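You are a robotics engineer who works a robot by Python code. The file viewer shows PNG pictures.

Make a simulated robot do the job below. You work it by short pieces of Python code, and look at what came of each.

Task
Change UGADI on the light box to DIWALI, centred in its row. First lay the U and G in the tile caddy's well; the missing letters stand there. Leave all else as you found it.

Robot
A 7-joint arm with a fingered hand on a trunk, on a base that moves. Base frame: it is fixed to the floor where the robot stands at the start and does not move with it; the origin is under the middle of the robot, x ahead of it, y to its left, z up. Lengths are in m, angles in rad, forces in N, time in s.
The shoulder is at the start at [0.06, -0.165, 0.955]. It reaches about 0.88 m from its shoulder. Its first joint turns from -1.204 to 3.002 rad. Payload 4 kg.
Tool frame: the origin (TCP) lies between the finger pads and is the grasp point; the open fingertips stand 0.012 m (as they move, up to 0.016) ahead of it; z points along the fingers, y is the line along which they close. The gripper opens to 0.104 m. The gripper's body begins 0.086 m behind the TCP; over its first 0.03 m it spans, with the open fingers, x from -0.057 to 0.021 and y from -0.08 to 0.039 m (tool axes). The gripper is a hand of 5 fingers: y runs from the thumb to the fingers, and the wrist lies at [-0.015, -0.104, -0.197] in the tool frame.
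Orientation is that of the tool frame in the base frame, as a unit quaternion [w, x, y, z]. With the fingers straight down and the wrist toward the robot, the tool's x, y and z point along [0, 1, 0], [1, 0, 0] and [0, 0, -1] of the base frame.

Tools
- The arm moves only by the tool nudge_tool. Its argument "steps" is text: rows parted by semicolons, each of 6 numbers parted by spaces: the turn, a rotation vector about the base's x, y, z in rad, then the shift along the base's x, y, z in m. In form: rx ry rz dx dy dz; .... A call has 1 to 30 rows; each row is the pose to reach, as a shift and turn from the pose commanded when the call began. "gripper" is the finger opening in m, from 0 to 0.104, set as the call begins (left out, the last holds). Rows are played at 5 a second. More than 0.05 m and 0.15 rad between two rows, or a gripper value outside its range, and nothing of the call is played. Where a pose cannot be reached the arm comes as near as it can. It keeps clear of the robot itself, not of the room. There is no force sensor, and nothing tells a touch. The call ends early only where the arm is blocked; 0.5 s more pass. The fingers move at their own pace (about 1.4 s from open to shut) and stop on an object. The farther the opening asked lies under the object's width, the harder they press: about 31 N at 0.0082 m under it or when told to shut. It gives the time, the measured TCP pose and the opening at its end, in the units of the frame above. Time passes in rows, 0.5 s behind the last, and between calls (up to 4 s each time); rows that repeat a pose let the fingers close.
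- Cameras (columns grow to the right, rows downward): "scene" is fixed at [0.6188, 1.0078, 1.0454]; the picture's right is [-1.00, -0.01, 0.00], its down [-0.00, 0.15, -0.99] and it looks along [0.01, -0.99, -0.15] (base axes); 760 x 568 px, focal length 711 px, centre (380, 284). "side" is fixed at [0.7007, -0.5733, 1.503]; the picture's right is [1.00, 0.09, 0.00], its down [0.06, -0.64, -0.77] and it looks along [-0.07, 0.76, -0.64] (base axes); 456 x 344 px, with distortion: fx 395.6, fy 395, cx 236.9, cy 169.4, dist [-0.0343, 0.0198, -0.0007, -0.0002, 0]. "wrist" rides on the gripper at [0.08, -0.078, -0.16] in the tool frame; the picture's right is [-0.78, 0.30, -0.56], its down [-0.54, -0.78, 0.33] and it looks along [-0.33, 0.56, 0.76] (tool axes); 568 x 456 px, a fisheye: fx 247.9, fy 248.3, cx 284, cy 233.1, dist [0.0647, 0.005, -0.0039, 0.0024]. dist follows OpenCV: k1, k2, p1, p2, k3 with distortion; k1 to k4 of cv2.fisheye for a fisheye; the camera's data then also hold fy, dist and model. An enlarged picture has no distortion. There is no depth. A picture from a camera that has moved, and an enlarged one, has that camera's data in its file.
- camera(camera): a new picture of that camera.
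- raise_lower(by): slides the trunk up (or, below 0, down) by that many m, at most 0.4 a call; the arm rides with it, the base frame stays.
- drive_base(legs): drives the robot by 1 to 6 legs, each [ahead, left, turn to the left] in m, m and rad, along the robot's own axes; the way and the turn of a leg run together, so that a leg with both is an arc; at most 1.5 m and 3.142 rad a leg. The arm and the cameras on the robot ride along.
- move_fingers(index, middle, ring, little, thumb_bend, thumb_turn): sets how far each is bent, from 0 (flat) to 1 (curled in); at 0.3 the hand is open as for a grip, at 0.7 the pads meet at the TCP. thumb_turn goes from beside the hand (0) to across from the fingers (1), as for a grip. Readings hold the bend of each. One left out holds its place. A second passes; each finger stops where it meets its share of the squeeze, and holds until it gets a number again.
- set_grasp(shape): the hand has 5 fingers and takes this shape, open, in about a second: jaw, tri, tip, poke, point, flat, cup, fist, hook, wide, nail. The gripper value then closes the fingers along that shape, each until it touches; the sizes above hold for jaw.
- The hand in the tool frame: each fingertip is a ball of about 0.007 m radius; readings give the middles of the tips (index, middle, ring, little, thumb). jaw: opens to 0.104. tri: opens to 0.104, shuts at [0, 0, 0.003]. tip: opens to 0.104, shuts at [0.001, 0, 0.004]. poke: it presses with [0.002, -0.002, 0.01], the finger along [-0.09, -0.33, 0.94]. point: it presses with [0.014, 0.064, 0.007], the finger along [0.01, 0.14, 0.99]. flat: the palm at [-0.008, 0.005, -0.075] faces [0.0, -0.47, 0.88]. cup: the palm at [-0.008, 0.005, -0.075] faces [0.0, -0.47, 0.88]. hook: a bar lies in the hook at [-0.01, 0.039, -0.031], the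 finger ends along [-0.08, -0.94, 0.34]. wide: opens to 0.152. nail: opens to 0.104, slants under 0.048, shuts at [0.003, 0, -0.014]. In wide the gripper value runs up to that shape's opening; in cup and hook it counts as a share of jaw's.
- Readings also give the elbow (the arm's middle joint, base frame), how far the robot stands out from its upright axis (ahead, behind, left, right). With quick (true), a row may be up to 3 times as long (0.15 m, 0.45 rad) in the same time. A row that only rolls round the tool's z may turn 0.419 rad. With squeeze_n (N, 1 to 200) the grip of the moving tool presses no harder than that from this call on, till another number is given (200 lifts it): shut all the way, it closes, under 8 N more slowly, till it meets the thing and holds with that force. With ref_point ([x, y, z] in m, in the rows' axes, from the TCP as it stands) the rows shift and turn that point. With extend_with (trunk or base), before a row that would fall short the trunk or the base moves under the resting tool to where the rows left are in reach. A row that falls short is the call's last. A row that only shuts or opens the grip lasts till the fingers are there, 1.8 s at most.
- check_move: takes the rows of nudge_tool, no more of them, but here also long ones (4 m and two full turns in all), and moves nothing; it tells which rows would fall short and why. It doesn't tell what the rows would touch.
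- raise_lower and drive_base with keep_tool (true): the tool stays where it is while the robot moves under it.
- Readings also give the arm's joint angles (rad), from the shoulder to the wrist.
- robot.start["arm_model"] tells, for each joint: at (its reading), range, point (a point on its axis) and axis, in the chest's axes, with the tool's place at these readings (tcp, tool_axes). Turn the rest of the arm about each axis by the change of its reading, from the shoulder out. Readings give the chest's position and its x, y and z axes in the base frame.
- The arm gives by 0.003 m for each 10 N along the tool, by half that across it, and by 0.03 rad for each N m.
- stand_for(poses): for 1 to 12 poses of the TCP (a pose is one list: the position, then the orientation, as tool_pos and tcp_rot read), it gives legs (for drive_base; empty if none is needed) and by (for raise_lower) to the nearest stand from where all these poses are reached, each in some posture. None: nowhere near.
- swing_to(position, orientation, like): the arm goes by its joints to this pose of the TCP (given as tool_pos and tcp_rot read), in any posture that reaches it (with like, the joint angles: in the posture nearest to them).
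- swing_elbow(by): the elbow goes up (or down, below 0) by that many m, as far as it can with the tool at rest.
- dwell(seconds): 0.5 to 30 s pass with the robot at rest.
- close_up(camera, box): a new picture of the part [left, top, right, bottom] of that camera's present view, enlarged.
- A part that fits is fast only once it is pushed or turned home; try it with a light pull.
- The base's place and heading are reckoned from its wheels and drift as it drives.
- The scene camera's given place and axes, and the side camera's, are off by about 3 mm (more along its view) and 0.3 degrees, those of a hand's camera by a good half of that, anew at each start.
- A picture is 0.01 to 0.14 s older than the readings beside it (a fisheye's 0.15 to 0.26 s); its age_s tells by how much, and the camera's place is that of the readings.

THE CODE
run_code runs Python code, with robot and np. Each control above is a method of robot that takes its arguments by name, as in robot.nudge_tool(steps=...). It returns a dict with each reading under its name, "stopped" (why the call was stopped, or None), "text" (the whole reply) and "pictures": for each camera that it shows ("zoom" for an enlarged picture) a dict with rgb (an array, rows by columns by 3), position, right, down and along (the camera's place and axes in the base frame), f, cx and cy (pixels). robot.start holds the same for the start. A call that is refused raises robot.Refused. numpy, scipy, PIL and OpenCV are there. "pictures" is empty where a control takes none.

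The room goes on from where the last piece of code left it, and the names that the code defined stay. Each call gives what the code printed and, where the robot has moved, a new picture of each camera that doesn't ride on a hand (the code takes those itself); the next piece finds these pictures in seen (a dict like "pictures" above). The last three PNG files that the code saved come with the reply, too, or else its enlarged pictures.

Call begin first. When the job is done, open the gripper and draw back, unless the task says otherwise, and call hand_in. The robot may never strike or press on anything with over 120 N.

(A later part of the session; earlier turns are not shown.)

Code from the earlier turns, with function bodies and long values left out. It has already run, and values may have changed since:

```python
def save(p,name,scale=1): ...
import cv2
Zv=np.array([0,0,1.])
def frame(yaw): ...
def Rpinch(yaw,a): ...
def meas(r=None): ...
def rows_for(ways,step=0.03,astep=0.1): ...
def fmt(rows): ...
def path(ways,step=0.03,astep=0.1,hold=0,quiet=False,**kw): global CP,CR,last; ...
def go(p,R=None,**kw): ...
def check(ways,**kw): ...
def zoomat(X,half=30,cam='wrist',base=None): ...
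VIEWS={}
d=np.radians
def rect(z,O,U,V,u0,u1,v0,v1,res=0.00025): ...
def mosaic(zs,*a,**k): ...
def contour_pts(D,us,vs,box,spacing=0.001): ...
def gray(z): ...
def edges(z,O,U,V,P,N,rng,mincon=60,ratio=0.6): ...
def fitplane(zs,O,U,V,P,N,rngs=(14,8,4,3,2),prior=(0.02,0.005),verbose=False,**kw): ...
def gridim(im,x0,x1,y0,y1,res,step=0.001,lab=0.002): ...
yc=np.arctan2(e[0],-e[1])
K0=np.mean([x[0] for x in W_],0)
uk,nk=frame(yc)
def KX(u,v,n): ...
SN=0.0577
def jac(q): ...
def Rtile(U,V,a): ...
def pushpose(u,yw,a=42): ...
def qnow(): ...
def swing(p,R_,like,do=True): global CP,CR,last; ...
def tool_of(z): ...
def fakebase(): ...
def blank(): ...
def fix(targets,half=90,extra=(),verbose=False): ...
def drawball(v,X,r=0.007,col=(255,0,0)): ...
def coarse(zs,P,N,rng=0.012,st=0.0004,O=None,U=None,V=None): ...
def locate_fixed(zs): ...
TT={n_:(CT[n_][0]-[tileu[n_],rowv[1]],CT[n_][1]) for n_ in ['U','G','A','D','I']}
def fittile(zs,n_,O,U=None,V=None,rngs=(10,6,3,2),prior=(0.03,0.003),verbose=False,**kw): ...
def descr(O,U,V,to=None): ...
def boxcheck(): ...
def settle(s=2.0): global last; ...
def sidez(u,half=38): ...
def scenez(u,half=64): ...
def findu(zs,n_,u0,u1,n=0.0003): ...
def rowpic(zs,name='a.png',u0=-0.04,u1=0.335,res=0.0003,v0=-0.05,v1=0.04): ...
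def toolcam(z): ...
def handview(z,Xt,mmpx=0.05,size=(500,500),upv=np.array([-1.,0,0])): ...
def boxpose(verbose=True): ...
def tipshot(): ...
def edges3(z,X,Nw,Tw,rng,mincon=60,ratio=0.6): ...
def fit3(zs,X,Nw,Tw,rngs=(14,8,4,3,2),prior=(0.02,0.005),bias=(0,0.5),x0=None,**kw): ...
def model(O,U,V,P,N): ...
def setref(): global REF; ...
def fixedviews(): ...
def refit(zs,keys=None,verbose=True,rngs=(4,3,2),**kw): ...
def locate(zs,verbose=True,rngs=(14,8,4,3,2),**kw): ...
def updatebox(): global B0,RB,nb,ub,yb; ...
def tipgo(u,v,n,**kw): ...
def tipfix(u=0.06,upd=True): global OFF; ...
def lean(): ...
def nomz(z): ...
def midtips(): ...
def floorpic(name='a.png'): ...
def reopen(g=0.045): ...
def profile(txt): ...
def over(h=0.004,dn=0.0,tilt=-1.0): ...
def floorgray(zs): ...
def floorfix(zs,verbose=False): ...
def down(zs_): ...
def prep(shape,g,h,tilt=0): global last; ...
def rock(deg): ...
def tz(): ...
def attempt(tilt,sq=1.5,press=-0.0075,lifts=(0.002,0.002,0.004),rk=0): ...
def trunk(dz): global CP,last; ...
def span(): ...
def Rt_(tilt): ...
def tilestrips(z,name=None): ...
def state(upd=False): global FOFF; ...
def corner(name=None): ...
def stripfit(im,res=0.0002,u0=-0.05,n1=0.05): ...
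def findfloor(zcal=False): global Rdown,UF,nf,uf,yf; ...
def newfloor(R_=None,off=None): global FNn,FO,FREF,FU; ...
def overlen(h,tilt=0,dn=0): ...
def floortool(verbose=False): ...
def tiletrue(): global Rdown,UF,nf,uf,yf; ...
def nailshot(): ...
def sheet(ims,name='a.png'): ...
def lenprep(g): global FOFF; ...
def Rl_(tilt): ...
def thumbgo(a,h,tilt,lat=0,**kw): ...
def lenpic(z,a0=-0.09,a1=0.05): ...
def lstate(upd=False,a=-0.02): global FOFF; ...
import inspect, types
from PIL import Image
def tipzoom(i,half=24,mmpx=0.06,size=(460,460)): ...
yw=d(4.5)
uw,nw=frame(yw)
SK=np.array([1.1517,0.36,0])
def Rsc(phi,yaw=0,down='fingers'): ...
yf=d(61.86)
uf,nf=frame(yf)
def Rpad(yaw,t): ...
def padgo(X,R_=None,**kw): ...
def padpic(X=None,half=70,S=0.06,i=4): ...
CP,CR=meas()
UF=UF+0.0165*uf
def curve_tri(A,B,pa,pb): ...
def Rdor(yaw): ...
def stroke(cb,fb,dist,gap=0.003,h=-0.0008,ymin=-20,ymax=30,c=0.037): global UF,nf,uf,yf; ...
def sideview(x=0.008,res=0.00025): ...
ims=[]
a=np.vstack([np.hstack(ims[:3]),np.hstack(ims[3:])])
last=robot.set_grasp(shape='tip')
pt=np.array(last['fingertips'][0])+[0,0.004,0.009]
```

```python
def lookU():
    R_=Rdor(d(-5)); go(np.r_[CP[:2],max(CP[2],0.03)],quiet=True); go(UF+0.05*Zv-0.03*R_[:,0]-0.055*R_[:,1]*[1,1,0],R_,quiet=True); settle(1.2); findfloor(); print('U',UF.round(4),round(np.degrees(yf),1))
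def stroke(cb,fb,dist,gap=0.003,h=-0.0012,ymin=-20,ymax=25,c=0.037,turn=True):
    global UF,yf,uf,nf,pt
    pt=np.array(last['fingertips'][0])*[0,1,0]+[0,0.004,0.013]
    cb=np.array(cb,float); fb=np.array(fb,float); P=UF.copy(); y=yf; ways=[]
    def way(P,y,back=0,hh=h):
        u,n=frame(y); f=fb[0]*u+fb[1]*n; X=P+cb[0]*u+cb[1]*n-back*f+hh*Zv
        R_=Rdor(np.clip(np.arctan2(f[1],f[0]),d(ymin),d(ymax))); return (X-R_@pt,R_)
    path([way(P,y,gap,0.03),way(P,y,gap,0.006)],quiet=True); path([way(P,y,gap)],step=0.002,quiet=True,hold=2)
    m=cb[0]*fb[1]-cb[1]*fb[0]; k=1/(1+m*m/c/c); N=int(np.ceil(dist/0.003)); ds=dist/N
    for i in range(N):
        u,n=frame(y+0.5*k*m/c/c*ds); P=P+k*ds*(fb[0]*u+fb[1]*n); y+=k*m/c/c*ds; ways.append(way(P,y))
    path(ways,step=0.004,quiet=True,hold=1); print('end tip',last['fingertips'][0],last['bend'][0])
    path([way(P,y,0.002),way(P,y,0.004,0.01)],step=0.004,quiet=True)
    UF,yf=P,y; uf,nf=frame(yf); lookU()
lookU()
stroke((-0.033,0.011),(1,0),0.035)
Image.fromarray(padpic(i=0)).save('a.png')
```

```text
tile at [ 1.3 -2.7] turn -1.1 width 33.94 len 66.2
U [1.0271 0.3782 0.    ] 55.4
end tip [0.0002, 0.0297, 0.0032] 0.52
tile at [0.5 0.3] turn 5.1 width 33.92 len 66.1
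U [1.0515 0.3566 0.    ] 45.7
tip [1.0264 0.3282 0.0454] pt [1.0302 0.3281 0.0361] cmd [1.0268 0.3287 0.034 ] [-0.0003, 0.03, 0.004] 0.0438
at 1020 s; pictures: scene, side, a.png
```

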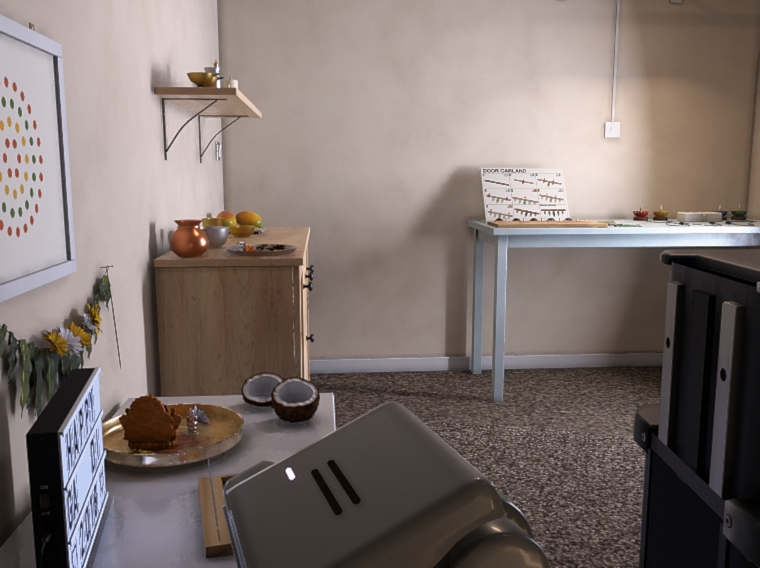

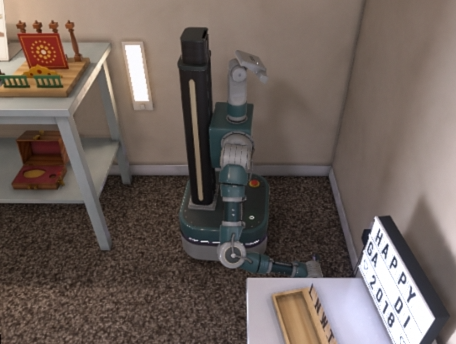

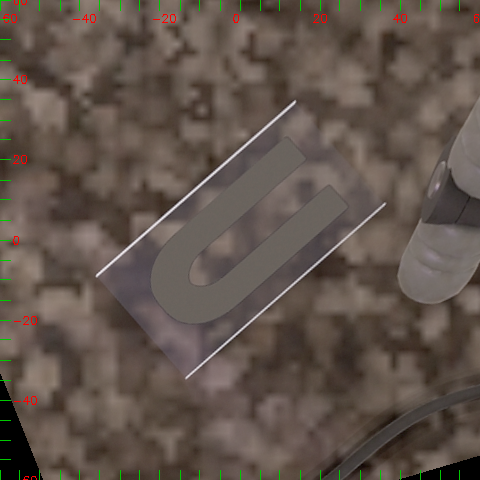

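```python
stroke((-0.033,0.011),(1,0),0.012)
need=yf-yw; r_=0.024; dist=need*(0.037**2+r_**2)/r_; print(dist)
stroke((-r_,-0.017),(0,1),dist*0.9,ymax=25)
print('gap to skirting',((SK-UF)@nw-0.017)*1e3)
Image.fromarray(padpic(i=0,S=0.08)).save('a.png')
```

```text
end tip [-0.0005, 0.031, 0.0041] 0.51
tile at [ 1.2 -0.7] turn 1.2 width 34.08 len 66.2
U [1.0593 0.3472 0.    ] 41.9
0.0528760552298717
end tip [0.0021, 0.0303, 0.0038] 0.52
tile at [ 4.  -2.9] turn -5.3 width 34.10 len 66.1
U [1.0869 0.3568 0.    ] 2.9
gap to skirting 47.82970071318286
tip [1.0605 0.3334 0.0449] pt [1.0647 0.3331 0.0354] cmd [1.0647 0.3332 0.0341] [-0.0001, 0.029, 0.0038] 0.0439
at 1039 s; pictures: scene, side, a.png
```

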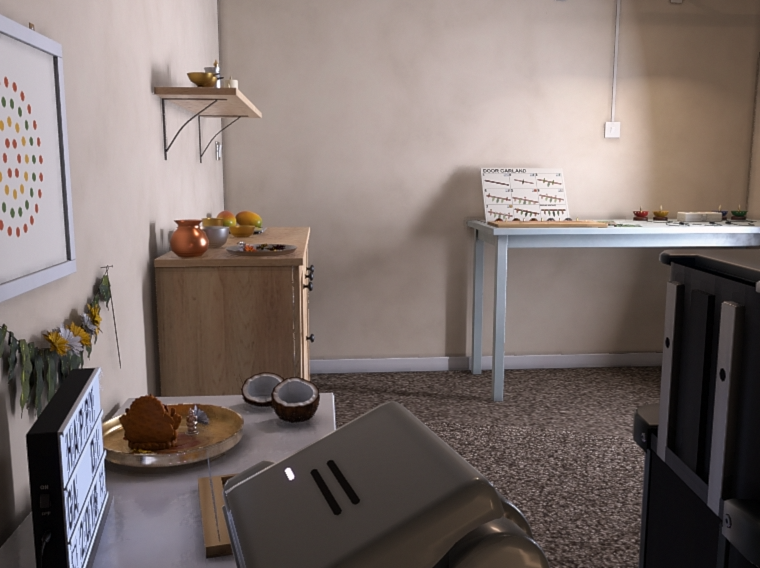

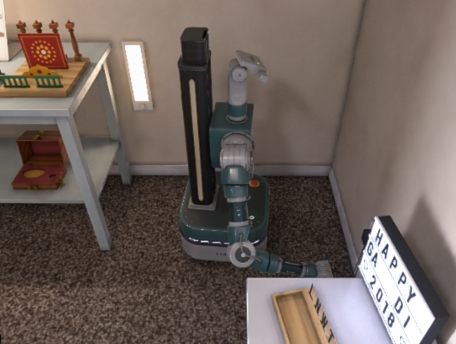

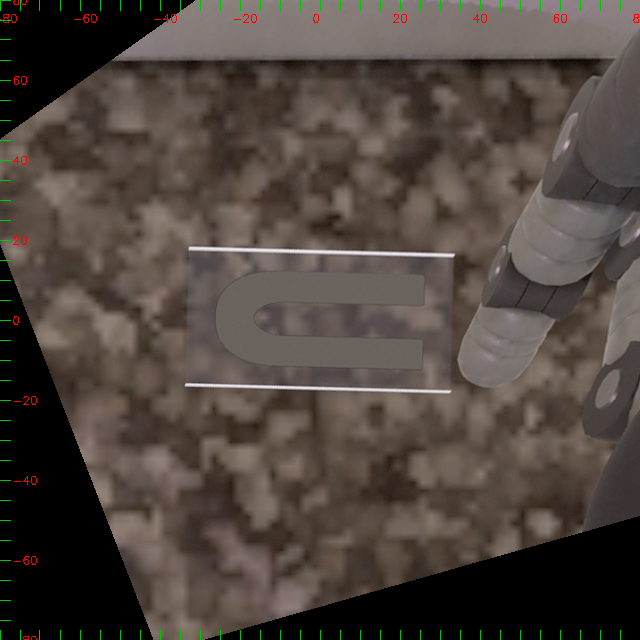

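```python
def Rdor(yaw): return Rpad(yaw,-3)
stroke((0.001,-0.017),(0,1),0.040)
print('gap to skirting',((SK-UF)@nw-0.017)*1e3)
Image.fromarray(padpic(i=0,S=0.06)).save('a.png')
```

```text
end tip [-0.0003, 0.0303, 0.0034] 0.52
tile at [2.6 1.4] turn -9.0 width 33.92 len 65.8
U [1.1284 0.3571 0.    ] -4.3
gap to skirting 6.477151940287154
tip [1.1018 0.3309 0.0448] pt [1.104  0.331  0.0351] cmd [1.1016 0.3316 0.0353] [-0.0003, 0.0303, 0.0034] 0.0451
at 1049 s; pictures: scene, side, a.png
```

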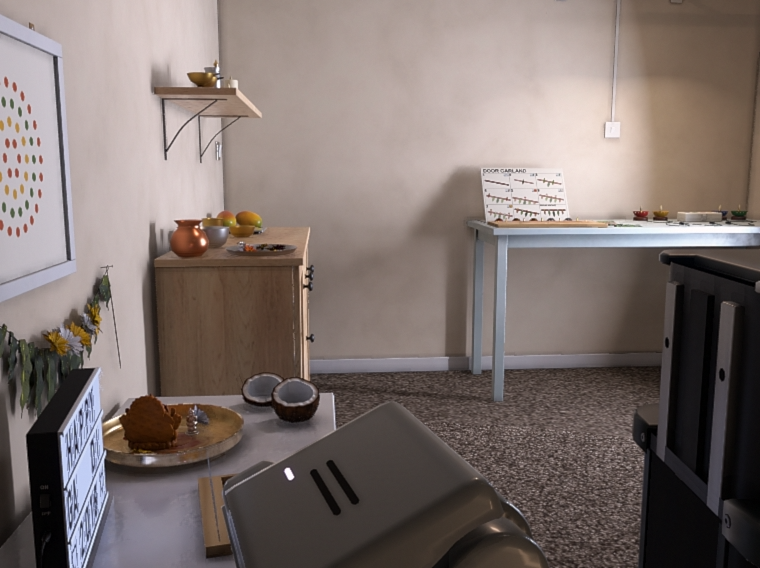

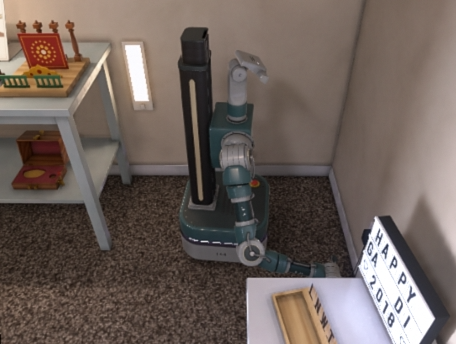

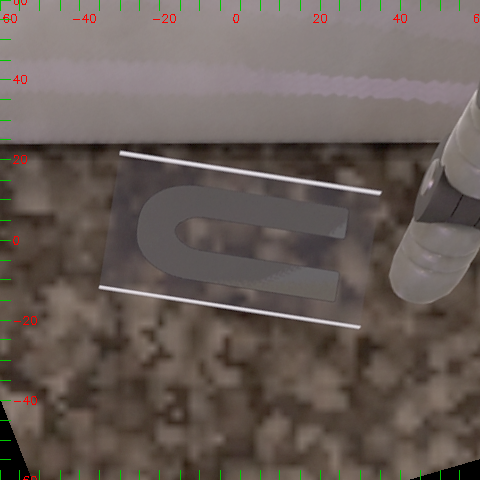

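```python
stroke((0.016,-0.017),(0,1),0.010,ymin=0)
print('gap to skirting',((SK-UF)@nw-0.017)*1e3)
Image.fromarray(padpic(i=0,S=0.06)).save('a.png')
```

```text
end tip [0.0002, 0.0288, 0.0039] 0.53
tile at [ 0.4 -3.3] turn 3.4 width 33.97 len 65.9
U [1.1335 0.3564 0.    ] 4.7
gap to skirting 1.4460516707493105
tip [1.1105 0.33   0.043 ] pt [1.1138 0.3297 0.0339] cmd [1.1129 0.3288 0.0352] [0.0, 0.0305, 0.0041] 0.0449
at 1056 s; pictures: scene, side, a.png
```

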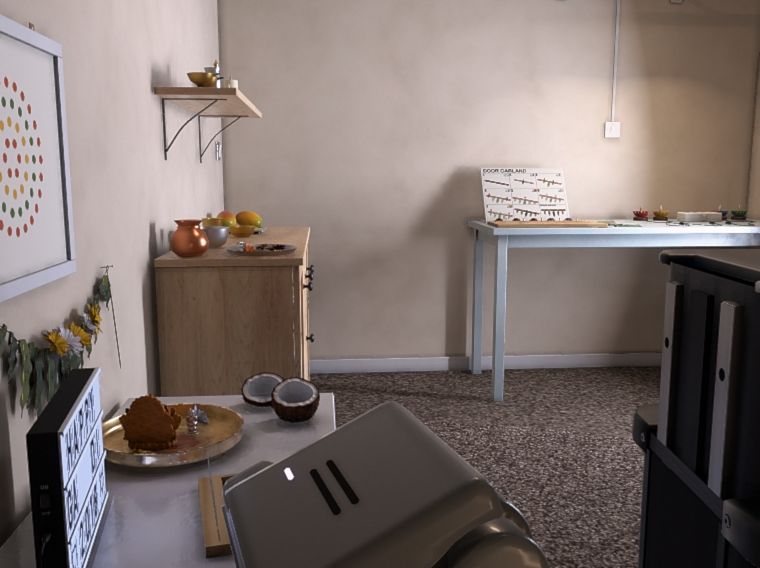

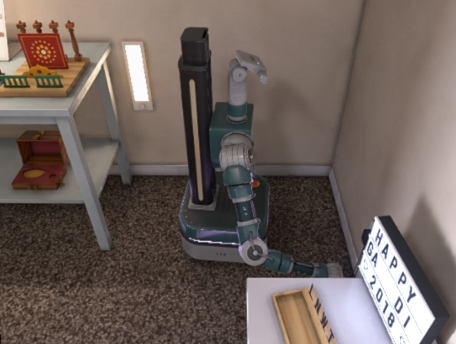

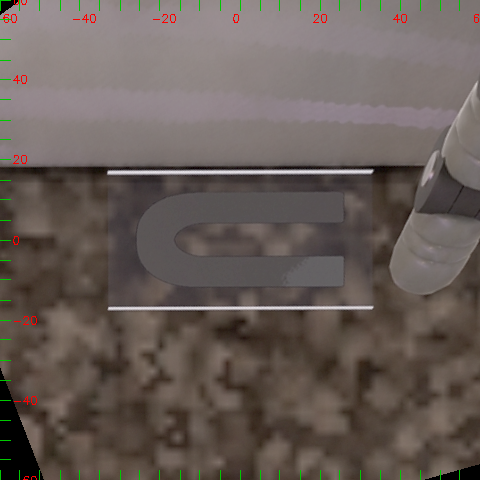

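```python
stroke((0.003,-0.017),(0,1),0.004,ymin=0)
print('gap to skirting',((SK-UF)@nw-0.017)*1e3)
Image.fromarray(padpic(i=0,S=0.06)).save('a.png')
```

```text
end tip [0.0001, 0.0277, 0.0039] 0.54
tile at [-1.8 -3. ] turn -0.5 width 34.06 len 66.0
U [1.1343 0.3582 0.    ] 4.7
gap to skirting 0.46865552192430426
tip [1.1104 0.331  0.0445] pt [1.1144 0.3302 0.0354] cmd [1.1138 0.3286 0.0352] [0.0004, 0.03, 0.0042] 0.0458
at 1063 s; pictures: scene, side, a.png
```

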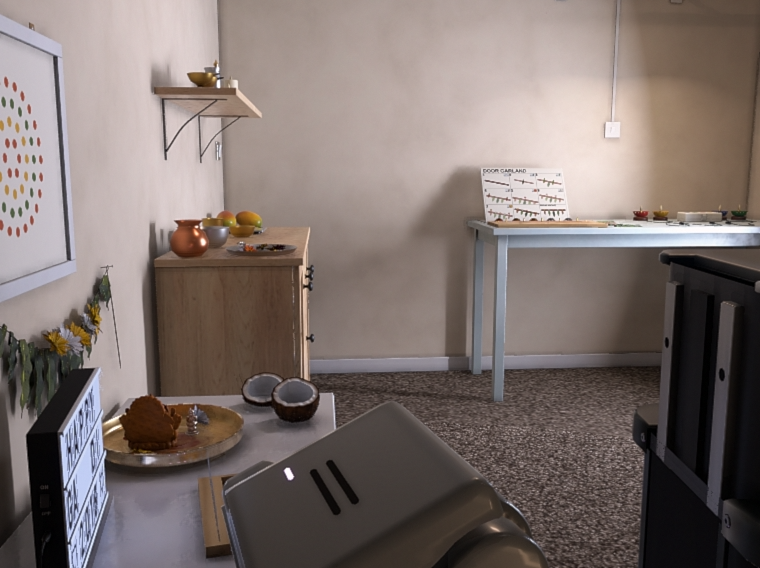

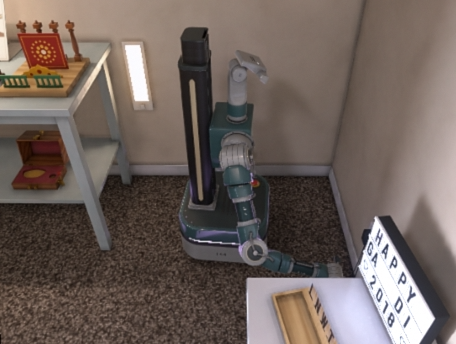

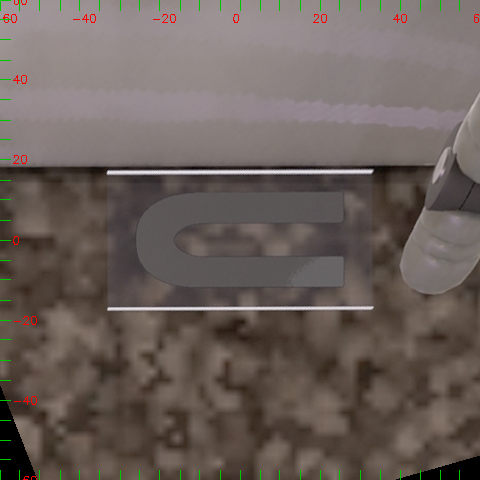

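```python
newfloor(R_=Rdor(d(-5)),off=-0.06*nw-0.04*np.array([0,1.,0]))
SK=UF+0.017*nf; yw=yf; uw,nw=frame(yw); print(SK,np.degrees(yw))
def spic(half=60,c=None):
    zs=[nomz(zoomat(UF-0.01*nw-0.01*uw if c is None else c,half=half,base=fakebase()))]
    try: zs=floorfix(zs)
    except Exception as e: print('nofix')
    p,Rt=tool_of(zs[0]); X=p+Rt@pt; print('pt',((X-UF)@np.c_[uw,nw,Zv]*1e3).round(1),'cmd',((CP+CR@pt-UF)@np.c_[uw,nw,Zv]*1e3).round(1),last['fingertips'][0],last['finger_gap'])
    return gridim((255*(mosaic(zs,UF+0.0005*Zv,uw,nw,-0.045,0.045,-0.045,0.03,res=0.0002)/255.)**0.6).astype(np.uint8),-0.045,0.045,-0.045,0.03,0.0002,0.005,0.01)
go(CP,gripper=0.066,hold=3,quiet=True); settle(4)
pt=np.array(last['fingertips'][0])*[0,1,0]+[0,0.005,0.0125]
W3=lambda u,n,h: UF+u*uw+n*nw+h*Zv
padgo(W3(0,-0.022,0.02),Rpad(yw,-2)); padgo(W3(0,-0.022,-0.0012),step=0.003); settle(1); ims=[spic()]
padgo(W3(0,-0.0155,-0.0012),step=0.002); settle(1); ims.append(spic())
padgo(W3(0,-0.0155,0.002),step=0.001); settle(0.6); ims.append(spic())
padgo(W3(0,-0.0152,0.005),step=0.001); settle(0.6); ims.append(spic())
sheet(ims)
```

```text
tile at [-0.5 -0.3] turn 0.0 width 33.91 len 65.6
scale 1.0051241623965312 dz 1.134166824053262
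[1.151 0.36  0.   ] 4.699967099328098
pt [ -1.5 -21.7   0. ] cmd [  0.  -22.   -1.2] [-0.0003, 0.0406, 0.0043] 0.0668
pt [ -1.  -14.9   0.1] cmd [ -0.  -15.5  -1.2] [-0.0007, 0.0381, 0.0052] 0.0671
pt [ -2.  -14.5   2.1] cmd [ -0.  -15.5   2. ] [-0.0011, 0.0405, 0.0042] 0.0677
pt [ -0.9 -15.2   6. ] cmd [  0.  -15.2   5. ] [-0.0011, 0.0405, 0.0042] 0.0677
at 1081 s; pictures: scene, side, a.png
```

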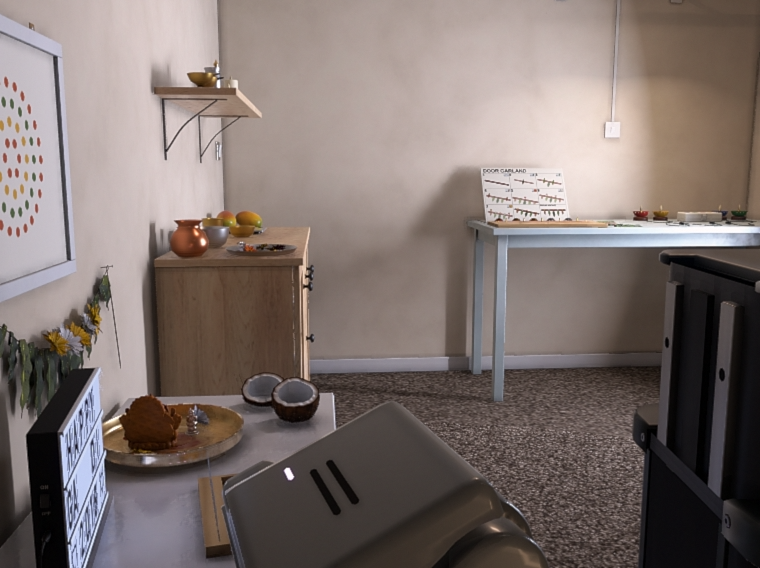

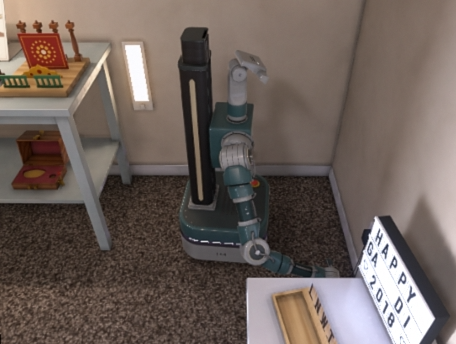

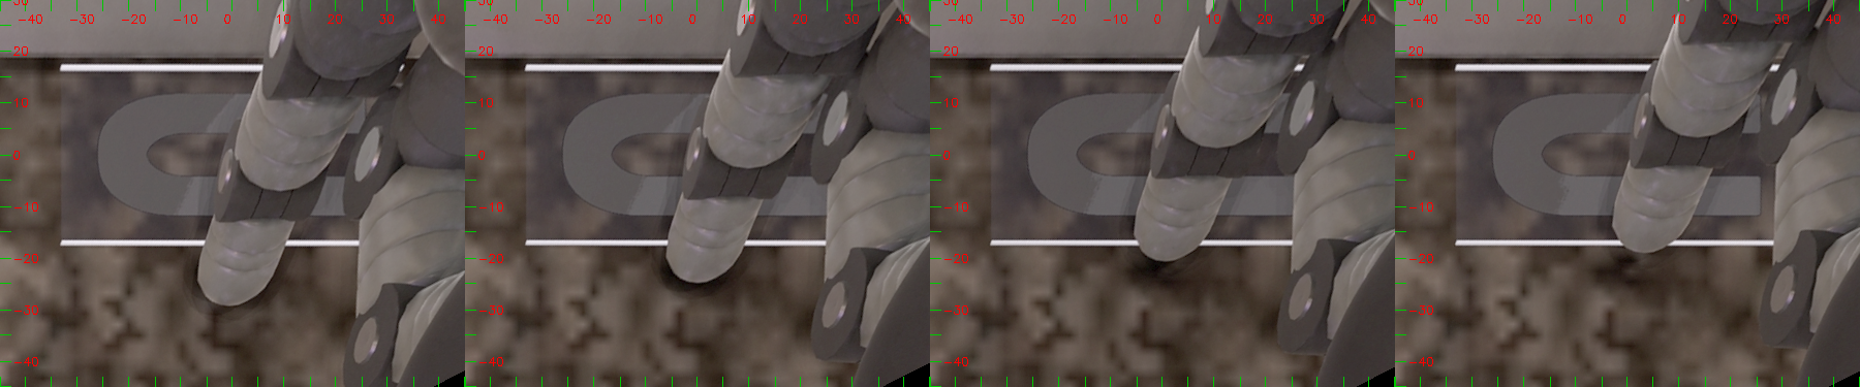

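```python
ims=[]
for g,dzp,dyp in [(0.082,0.0115,0.006),(0.098,0.0100,0.007)]:
    padgo(W3(0,-0.03,0.02)); go(CP-0.012*nw,quiet=True); go(CP,gripper=g,hold=3,quiet=True); settle(4)
    pt=np.array(last['fingertips'][0])*[0,1,0]+[0,dyp,dzp]
    padgo(W3(0,-0.022,0.02),Rpad(yw,-1.5)); padgo(W3(0,-0.022,-0.0012),step=0.003); settle(1); ims.append(spic())
    padgo(W3(0,-0.016,-0.0012),step=0.002); settle(1); ims.append(spic())
    padgo(W3(0,-0.016,0.002),step=0.001); settle(0.6); ims.append(spic())
    padgo(W3(0,-0.0157,0.005),step=0.001); settle(0.6); ims.append(spic())
sheet(ims)
```

```text
pt [ -1.8 -21.6   0.1] cmd [  0.  -22.   -1.2] [0.0002, 0.0485, 0.0037] 0.0811
pt [ -1.6 -16.2   0.2] cmd [  0.  -16.   -1.2] [0.0003, 0.0466, 0.003] 0.0825
pt [ -1.2 -15.1   2.3] cmd [  0. -16.   2.] [0.0004, 0.0478, 0.0038] 0.0811
pt [ -0.5 -15.9   5.1] cmd [ -0.  -15.7   5. ] [0.0004, 0.0478, 0.0038] 0.0821
pt [ -0.7 -20.9  -0.2] cmd [  0.  -22.   -1.2] [-0.0003, 0.0564, 0.0034] 0.0896
pt [ -0.5 -16.1   2.1] cmd [  0.  -16.   -1.2] [-0.0005, 0.046, 0.0046] 0.0886
pt [ -0.2 -15.8   2.5] cmd [  0. -16.   2.] [-0.0001, 0.0554, 0.0032] 0.0927
pt [ -1.  -16.1   5.3] cmd [ -0.  -15.7   5. ] [-0.0001, 0.0554, 0.0032] 0.0927
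at 1119 s; pictures: scene, side, a.png
```

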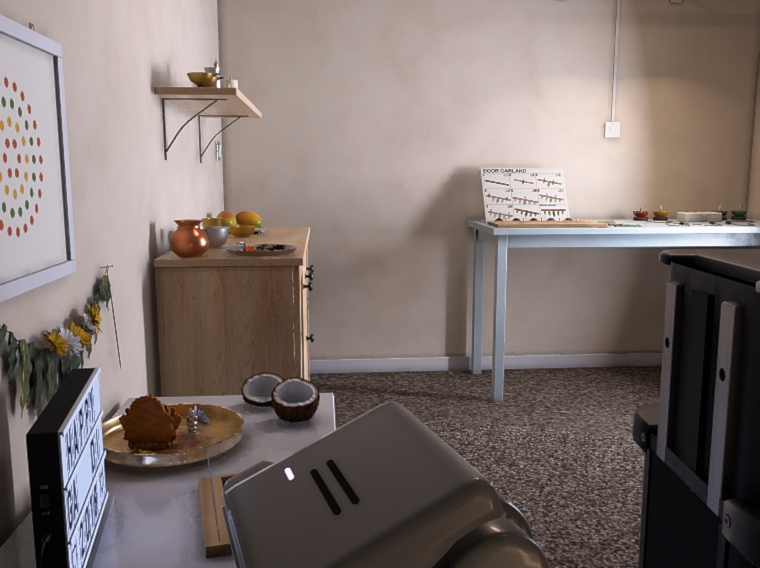

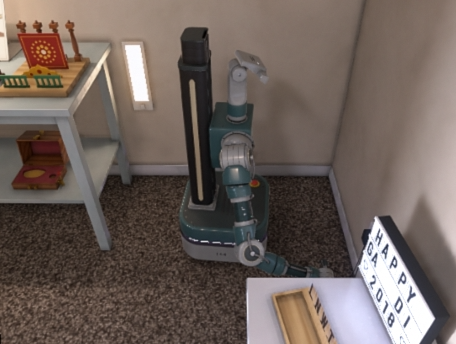

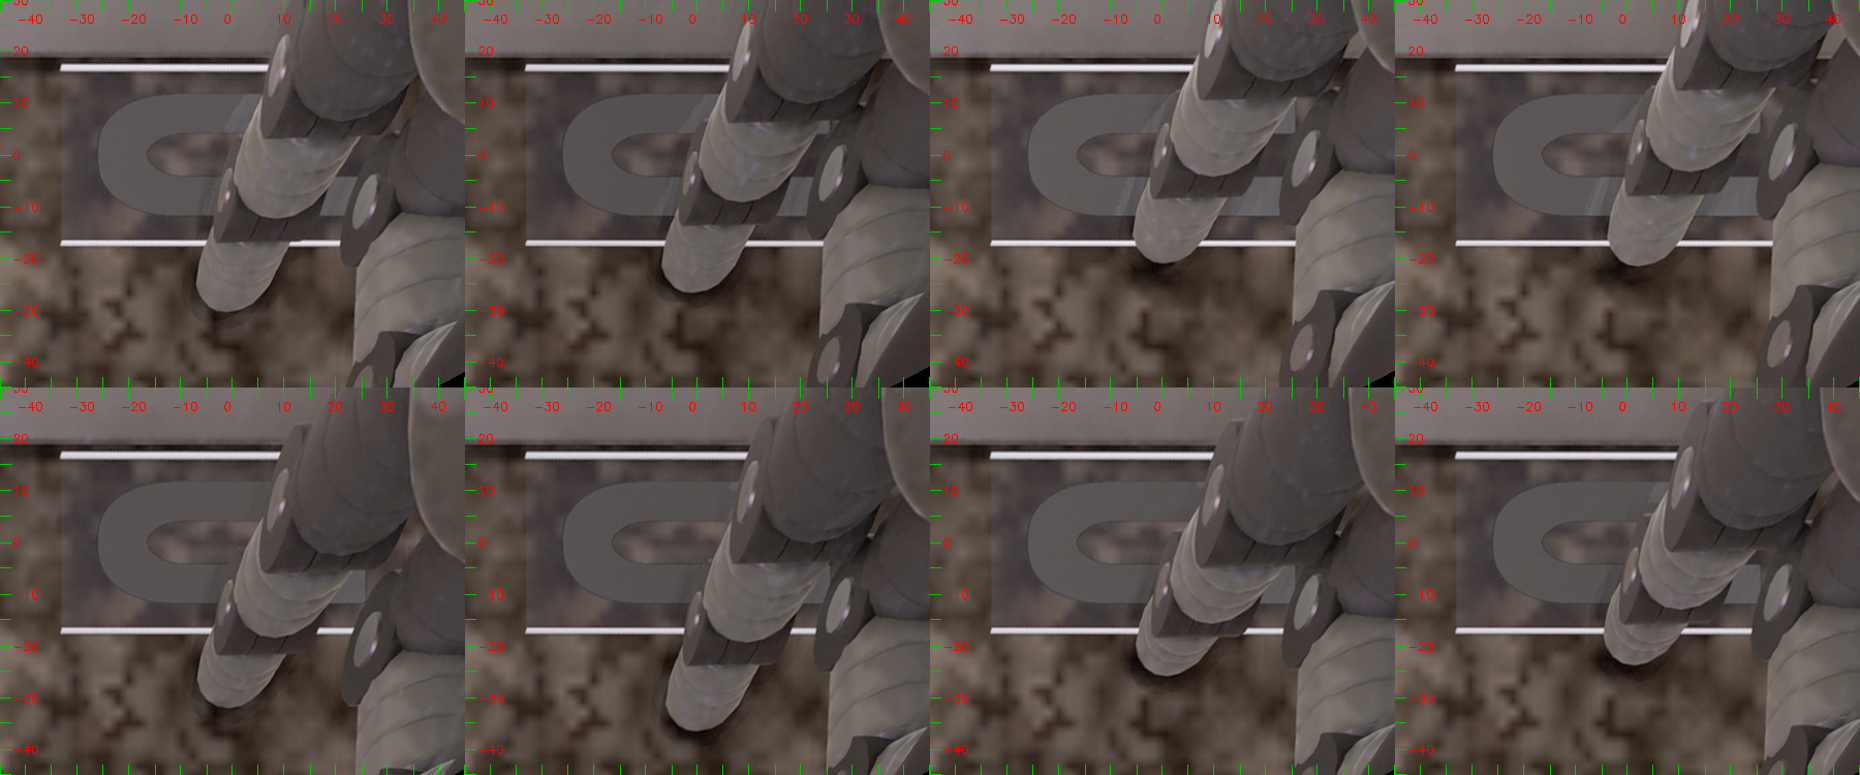

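```python
UFW=UF.copy(); SKW=SK.copy()
go(CP-0.02*nw+0.03*Zv,quiet=True)
Rd0=Rpinch(d(0),d(90))
ways=[(np.array([0.98,0.37,0.10]),Rd0),(np.array([0.92,0.42,0.22]),Rd0),(np.array([0.91,0.44,0.33]),Rd0)]
check(ways); path(ways); print(last['elbow'])
last=robot.raise_lower(by=0.38); settle(0.5); CP,CR=meas(); print(last['text'])
last=robot.set_grasp(shape='tri'); print(last['fingertips'])
for g in [0.04,0.02]:
    go(CP,gripper=g,hold=3,quiet=True); settle(2); print(g,last['fingertips'],last['finger_gap'],last['bend'])
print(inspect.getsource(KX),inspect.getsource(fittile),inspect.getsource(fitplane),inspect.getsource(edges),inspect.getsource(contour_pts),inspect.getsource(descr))
print({k:type(v) for k,v in TT.items()}, [np.shape(x) for x in TT['U']])
```

```text
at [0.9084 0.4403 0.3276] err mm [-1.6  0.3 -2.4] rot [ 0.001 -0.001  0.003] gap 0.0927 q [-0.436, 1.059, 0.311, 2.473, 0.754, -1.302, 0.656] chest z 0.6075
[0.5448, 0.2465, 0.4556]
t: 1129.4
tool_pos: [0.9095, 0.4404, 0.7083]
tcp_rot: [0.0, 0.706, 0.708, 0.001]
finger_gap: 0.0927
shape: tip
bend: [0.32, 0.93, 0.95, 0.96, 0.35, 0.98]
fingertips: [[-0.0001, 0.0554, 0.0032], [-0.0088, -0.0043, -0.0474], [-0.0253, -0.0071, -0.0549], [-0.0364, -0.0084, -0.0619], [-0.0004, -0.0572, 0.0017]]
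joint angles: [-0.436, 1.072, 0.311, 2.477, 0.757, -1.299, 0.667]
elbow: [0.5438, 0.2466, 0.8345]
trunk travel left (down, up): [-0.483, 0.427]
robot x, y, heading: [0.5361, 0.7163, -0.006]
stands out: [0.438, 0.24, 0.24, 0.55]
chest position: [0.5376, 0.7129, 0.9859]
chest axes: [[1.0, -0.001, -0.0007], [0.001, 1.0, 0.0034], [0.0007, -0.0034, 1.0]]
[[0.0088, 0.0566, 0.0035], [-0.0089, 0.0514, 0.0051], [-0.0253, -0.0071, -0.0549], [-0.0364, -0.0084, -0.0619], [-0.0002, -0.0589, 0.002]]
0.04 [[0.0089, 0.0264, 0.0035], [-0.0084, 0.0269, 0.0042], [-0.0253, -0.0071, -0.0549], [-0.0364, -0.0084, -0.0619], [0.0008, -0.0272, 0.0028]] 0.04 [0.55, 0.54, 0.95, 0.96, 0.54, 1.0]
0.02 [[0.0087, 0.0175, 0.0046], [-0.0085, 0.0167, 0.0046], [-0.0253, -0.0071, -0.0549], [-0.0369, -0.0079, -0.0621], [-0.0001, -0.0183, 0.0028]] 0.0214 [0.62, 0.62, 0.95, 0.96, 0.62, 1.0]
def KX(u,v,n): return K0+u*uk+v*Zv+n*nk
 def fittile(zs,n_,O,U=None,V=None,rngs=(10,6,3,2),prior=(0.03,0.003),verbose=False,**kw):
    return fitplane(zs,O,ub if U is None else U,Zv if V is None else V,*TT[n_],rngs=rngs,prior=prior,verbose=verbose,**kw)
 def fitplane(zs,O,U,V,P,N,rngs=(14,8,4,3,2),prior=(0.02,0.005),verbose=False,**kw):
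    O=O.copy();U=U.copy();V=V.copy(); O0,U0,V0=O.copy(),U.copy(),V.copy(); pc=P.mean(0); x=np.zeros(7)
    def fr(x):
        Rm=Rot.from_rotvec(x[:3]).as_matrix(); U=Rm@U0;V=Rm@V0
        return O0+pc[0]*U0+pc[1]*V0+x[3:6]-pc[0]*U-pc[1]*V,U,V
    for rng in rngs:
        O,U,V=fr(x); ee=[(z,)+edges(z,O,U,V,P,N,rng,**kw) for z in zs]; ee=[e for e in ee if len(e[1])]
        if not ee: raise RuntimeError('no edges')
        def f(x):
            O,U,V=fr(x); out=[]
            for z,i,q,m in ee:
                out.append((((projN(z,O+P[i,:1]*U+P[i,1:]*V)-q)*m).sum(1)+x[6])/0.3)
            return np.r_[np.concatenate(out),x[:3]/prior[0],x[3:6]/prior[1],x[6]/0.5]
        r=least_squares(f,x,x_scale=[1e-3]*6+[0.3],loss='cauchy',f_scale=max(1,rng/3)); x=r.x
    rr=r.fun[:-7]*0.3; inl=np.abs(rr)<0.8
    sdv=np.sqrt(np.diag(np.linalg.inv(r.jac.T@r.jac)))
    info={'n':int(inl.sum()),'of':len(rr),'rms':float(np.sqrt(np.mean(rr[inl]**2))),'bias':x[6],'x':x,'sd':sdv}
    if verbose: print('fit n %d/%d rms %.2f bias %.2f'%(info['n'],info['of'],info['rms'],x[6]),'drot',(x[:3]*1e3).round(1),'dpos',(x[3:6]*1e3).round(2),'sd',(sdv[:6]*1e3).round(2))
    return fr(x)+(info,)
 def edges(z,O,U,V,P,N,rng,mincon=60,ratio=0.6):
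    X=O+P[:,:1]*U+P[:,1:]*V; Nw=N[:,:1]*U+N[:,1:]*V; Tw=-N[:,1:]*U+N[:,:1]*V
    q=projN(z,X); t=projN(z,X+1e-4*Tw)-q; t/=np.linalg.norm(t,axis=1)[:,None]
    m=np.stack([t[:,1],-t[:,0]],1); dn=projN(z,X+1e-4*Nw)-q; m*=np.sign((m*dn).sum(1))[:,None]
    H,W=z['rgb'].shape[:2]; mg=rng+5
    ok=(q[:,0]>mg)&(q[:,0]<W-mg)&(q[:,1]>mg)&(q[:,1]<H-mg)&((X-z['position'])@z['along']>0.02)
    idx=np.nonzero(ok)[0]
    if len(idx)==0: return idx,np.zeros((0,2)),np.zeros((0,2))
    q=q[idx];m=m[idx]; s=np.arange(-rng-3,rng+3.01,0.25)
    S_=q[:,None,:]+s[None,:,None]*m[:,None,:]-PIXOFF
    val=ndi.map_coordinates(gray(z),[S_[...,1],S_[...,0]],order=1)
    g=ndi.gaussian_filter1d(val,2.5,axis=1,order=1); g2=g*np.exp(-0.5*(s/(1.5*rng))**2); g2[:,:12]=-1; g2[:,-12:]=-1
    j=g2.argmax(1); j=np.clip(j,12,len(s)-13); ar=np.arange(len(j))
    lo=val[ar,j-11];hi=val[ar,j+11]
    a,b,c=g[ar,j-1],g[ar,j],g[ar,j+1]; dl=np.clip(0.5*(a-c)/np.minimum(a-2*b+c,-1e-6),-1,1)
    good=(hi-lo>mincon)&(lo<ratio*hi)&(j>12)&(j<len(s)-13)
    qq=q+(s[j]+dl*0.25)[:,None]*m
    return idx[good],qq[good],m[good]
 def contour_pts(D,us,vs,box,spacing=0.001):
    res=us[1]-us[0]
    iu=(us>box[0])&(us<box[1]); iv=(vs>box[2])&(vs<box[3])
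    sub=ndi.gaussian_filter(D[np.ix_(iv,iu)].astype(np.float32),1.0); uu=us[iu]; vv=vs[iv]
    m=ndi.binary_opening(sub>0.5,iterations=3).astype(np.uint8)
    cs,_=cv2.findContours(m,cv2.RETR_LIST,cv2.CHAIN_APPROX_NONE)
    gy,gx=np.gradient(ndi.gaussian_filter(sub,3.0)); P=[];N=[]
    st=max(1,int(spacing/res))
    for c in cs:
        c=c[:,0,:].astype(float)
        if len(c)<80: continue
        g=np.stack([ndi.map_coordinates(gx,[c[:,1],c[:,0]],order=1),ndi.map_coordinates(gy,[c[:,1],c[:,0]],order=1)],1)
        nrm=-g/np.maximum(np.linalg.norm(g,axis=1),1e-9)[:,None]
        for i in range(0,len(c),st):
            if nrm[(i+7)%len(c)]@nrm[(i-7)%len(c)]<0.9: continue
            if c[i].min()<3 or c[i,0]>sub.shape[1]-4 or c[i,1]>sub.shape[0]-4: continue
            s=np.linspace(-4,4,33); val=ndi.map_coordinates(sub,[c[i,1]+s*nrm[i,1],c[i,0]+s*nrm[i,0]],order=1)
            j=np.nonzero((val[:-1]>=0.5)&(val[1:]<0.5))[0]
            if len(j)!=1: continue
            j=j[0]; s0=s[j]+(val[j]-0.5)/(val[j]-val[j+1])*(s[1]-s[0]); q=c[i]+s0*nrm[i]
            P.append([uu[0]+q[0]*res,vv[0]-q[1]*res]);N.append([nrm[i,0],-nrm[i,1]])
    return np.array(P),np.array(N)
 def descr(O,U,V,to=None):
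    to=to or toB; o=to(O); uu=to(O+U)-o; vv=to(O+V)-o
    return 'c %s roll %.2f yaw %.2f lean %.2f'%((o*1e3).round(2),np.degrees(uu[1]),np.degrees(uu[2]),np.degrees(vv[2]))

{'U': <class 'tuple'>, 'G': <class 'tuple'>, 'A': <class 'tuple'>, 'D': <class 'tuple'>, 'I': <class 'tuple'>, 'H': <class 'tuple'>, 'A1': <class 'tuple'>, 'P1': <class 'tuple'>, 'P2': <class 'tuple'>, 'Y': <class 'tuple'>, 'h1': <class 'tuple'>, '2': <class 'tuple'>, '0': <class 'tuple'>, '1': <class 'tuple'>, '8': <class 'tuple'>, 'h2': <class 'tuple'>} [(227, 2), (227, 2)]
at 1138 s; pictures: scene, side
```

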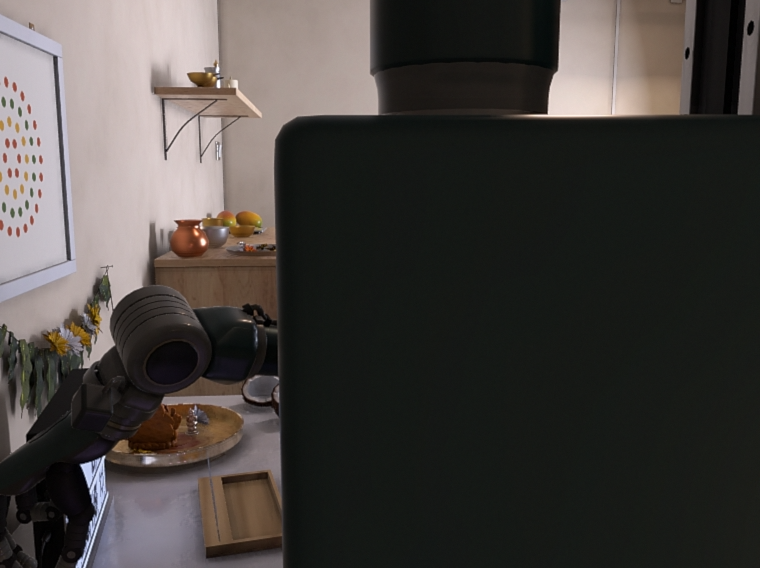

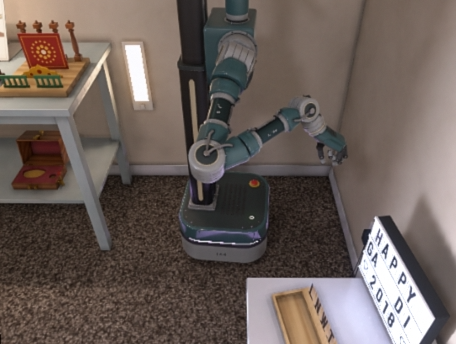

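```python
Rk=Rpinch(yc,d(90)); Ltop=KX(-0.0897,0.0537,SN+0.0045)
ways=[(np.array([0.88,0.25,0.72]),Rk),(Ltop+0.07*Zv-0.01*nk,Rk)]
r=robot.check_move(steps=fmt(rows_for(ways,0.03,0.1))); print(r['text'])
path(ways); settle(2); print(last['elbow'])
z=nomz(zoomat(KX(-0.075,0.02,SN),half=70,base=fakebase())); save(z,'a.png',scale=1.6)
ln=d(4.4); Vk=np.cos(ln)*Zv+np.sin(ln)*nk; Ok=KX(0,-0.0123,SN-0.0005)
im=mosaic([z],Ok,uk,Vk,-0.12,-0.01,-0.005,0.075,res=0.00012)
Image.fromarray(gridim(im,-0.12,-0.01,-0.005,0.075,0.00012,0.002,0.01)).save('b.png')
```

```text
every row is in reach
fingertips at the last pose, as now bent (base frame): [[0.863, 0.069, 0.646], [0.868, 0.052, 0.646], [0.849, 0.03, 0.705], [0.852, 0.018, 0.712], [0.832, 0.051, 0.647]]
at [0.8502 0.0522 0.6492] err mm [ 0.7 -3.  -1.3] rot [-0.002 -0.003 -0.004] gap 0.0214 q [-0.536, 1.073, 0.824, 1.145, 1.663, -1.272, -1.127] chest z 0.989
[0.5329, 0.2442, 0.853]
at 1144 s; pictures: scene, side, a.png, b.png
```

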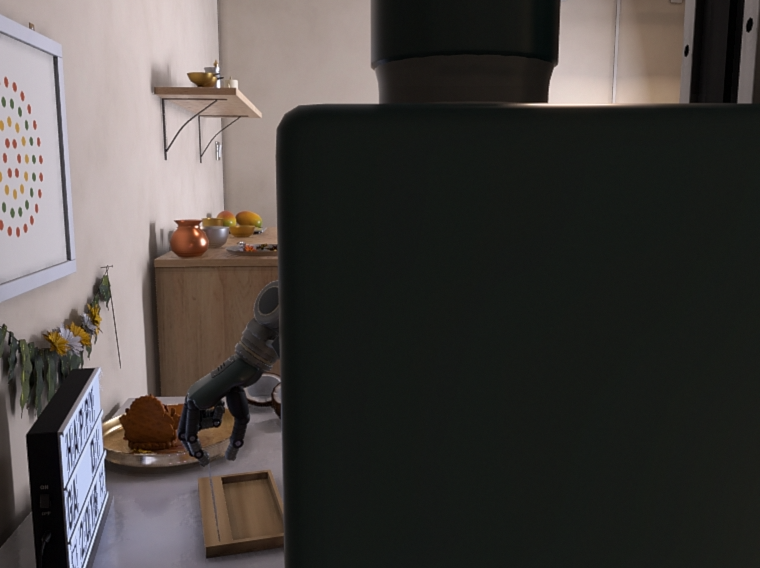

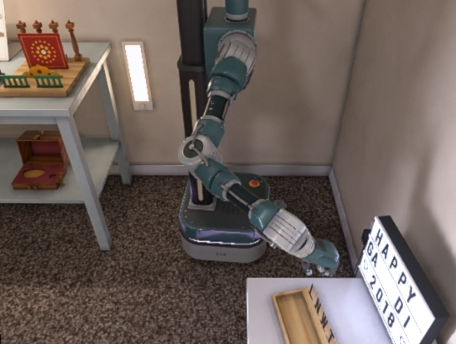

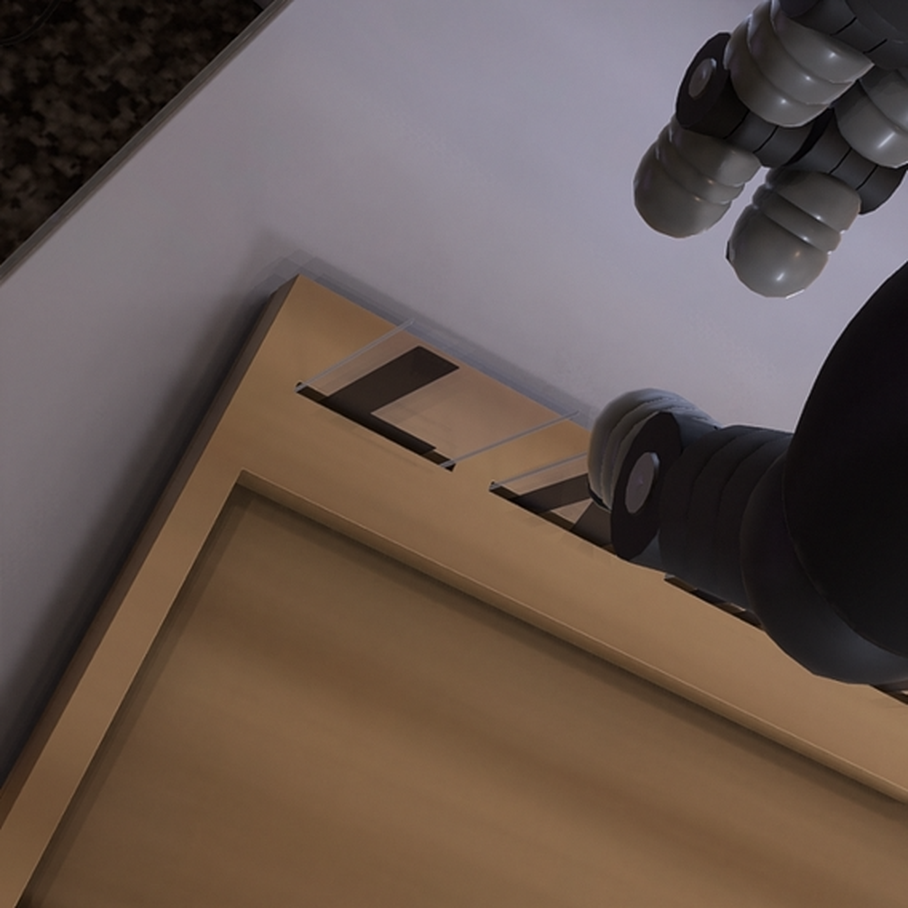

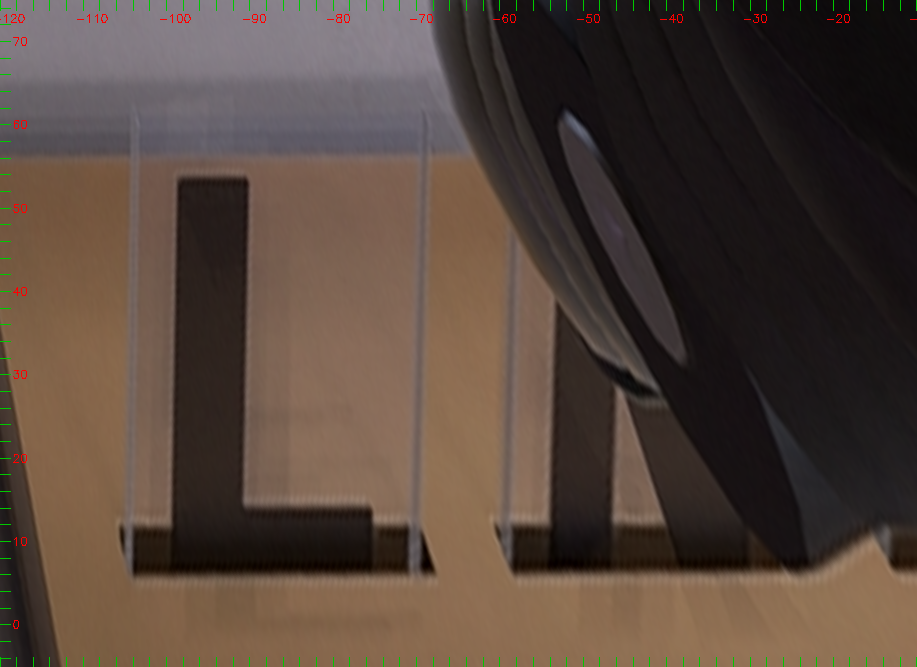

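```python
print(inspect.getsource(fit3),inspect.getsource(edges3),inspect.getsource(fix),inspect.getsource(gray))
zk=[z]+[nomz(zoomat(KX(u_,0,n_),half=70,base=fakebase())) for u_,n_ in [(-0.09,-0.02),(0.02,0.0)]]
im=mosaic(zk,K0,uk,nk,-0.13,0.06,-0.06,0.08,res=0.00015)
Image.fromarray(gridim(im,-0.13,0.06,-0.06,0.08,0.00015,0.002,0.01)).save('a.png'); print(VIEWS['c1'].keys(),[len(VIEWS[k]['cc']) for k in ('c1','c2','c3')])
```

```text
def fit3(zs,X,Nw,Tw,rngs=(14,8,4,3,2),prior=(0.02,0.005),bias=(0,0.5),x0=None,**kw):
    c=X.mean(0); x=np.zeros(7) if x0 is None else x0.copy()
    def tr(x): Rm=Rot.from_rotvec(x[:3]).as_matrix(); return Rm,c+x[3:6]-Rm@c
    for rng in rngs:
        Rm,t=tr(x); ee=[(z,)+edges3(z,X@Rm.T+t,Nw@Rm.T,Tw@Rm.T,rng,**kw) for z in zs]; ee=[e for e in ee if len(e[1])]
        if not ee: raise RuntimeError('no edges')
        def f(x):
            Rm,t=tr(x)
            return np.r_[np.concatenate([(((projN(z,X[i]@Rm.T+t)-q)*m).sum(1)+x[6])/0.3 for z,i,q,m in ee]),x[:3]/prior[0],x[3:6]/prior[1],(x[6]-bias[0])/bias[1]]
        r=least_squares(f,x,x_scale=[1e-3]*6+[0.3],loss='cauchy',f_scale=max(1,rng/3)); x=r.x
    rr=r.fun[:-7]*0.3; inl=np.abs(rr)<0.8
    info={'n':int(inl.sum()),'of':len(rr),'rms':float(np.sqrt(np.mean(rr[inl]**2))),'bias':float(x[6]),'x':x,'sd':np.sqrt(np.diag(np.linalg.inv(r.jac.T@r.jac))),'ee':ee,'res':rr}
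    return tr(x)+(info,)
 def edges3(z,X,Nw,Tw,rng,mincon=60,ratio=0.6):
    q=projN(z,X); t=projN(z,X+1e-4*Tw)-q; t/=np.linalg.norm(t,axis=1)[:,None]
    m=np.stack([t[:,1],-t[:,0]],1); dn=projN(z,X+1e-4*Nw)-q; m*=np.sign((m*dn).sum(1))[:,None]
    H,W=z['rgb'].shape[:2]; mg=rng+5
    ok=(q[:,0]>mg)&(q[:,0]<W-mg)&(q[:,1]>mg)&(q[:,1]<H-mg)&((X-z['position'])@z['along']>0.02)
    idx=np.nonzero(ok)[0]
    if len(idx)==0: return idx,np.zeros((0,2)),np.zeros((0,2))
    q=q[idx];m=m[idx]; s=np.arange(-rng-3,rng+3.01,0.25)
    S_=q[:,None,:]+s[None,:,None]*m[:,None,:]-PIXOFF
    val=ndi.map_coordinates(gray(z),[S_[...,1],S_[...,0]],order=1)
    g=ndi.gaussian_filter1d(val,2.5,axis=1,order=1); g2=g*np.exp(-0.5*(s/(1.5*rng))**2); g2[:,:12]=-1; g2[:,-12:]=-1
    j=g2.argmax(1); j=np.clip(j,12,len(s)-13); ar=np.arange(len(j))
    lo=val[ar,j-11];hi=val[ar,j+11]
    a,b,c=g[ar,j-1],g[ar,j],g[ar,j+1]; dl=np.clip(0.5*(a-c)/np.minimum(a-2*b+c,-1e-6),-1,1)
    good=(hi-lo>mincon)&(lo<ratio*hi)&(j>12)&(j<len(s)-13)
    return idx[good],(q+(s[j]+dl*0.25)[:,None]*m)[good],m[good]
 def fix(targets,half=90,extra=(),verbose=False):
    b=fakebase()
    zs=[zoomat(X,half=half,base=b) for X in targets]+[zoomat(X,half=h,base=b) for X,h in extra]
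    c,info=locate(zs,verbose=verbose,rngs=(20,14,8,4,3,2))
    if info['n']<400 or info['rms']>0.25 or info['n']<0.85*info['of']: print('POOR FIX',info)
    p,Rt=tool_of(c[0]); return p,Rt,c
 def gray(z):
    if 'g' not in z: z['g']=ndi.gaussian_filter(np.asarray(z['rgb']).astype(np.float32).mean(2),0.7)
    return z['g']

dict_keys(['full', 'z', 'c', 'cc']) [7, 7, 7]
at 1144 s; pictures: a.png
```

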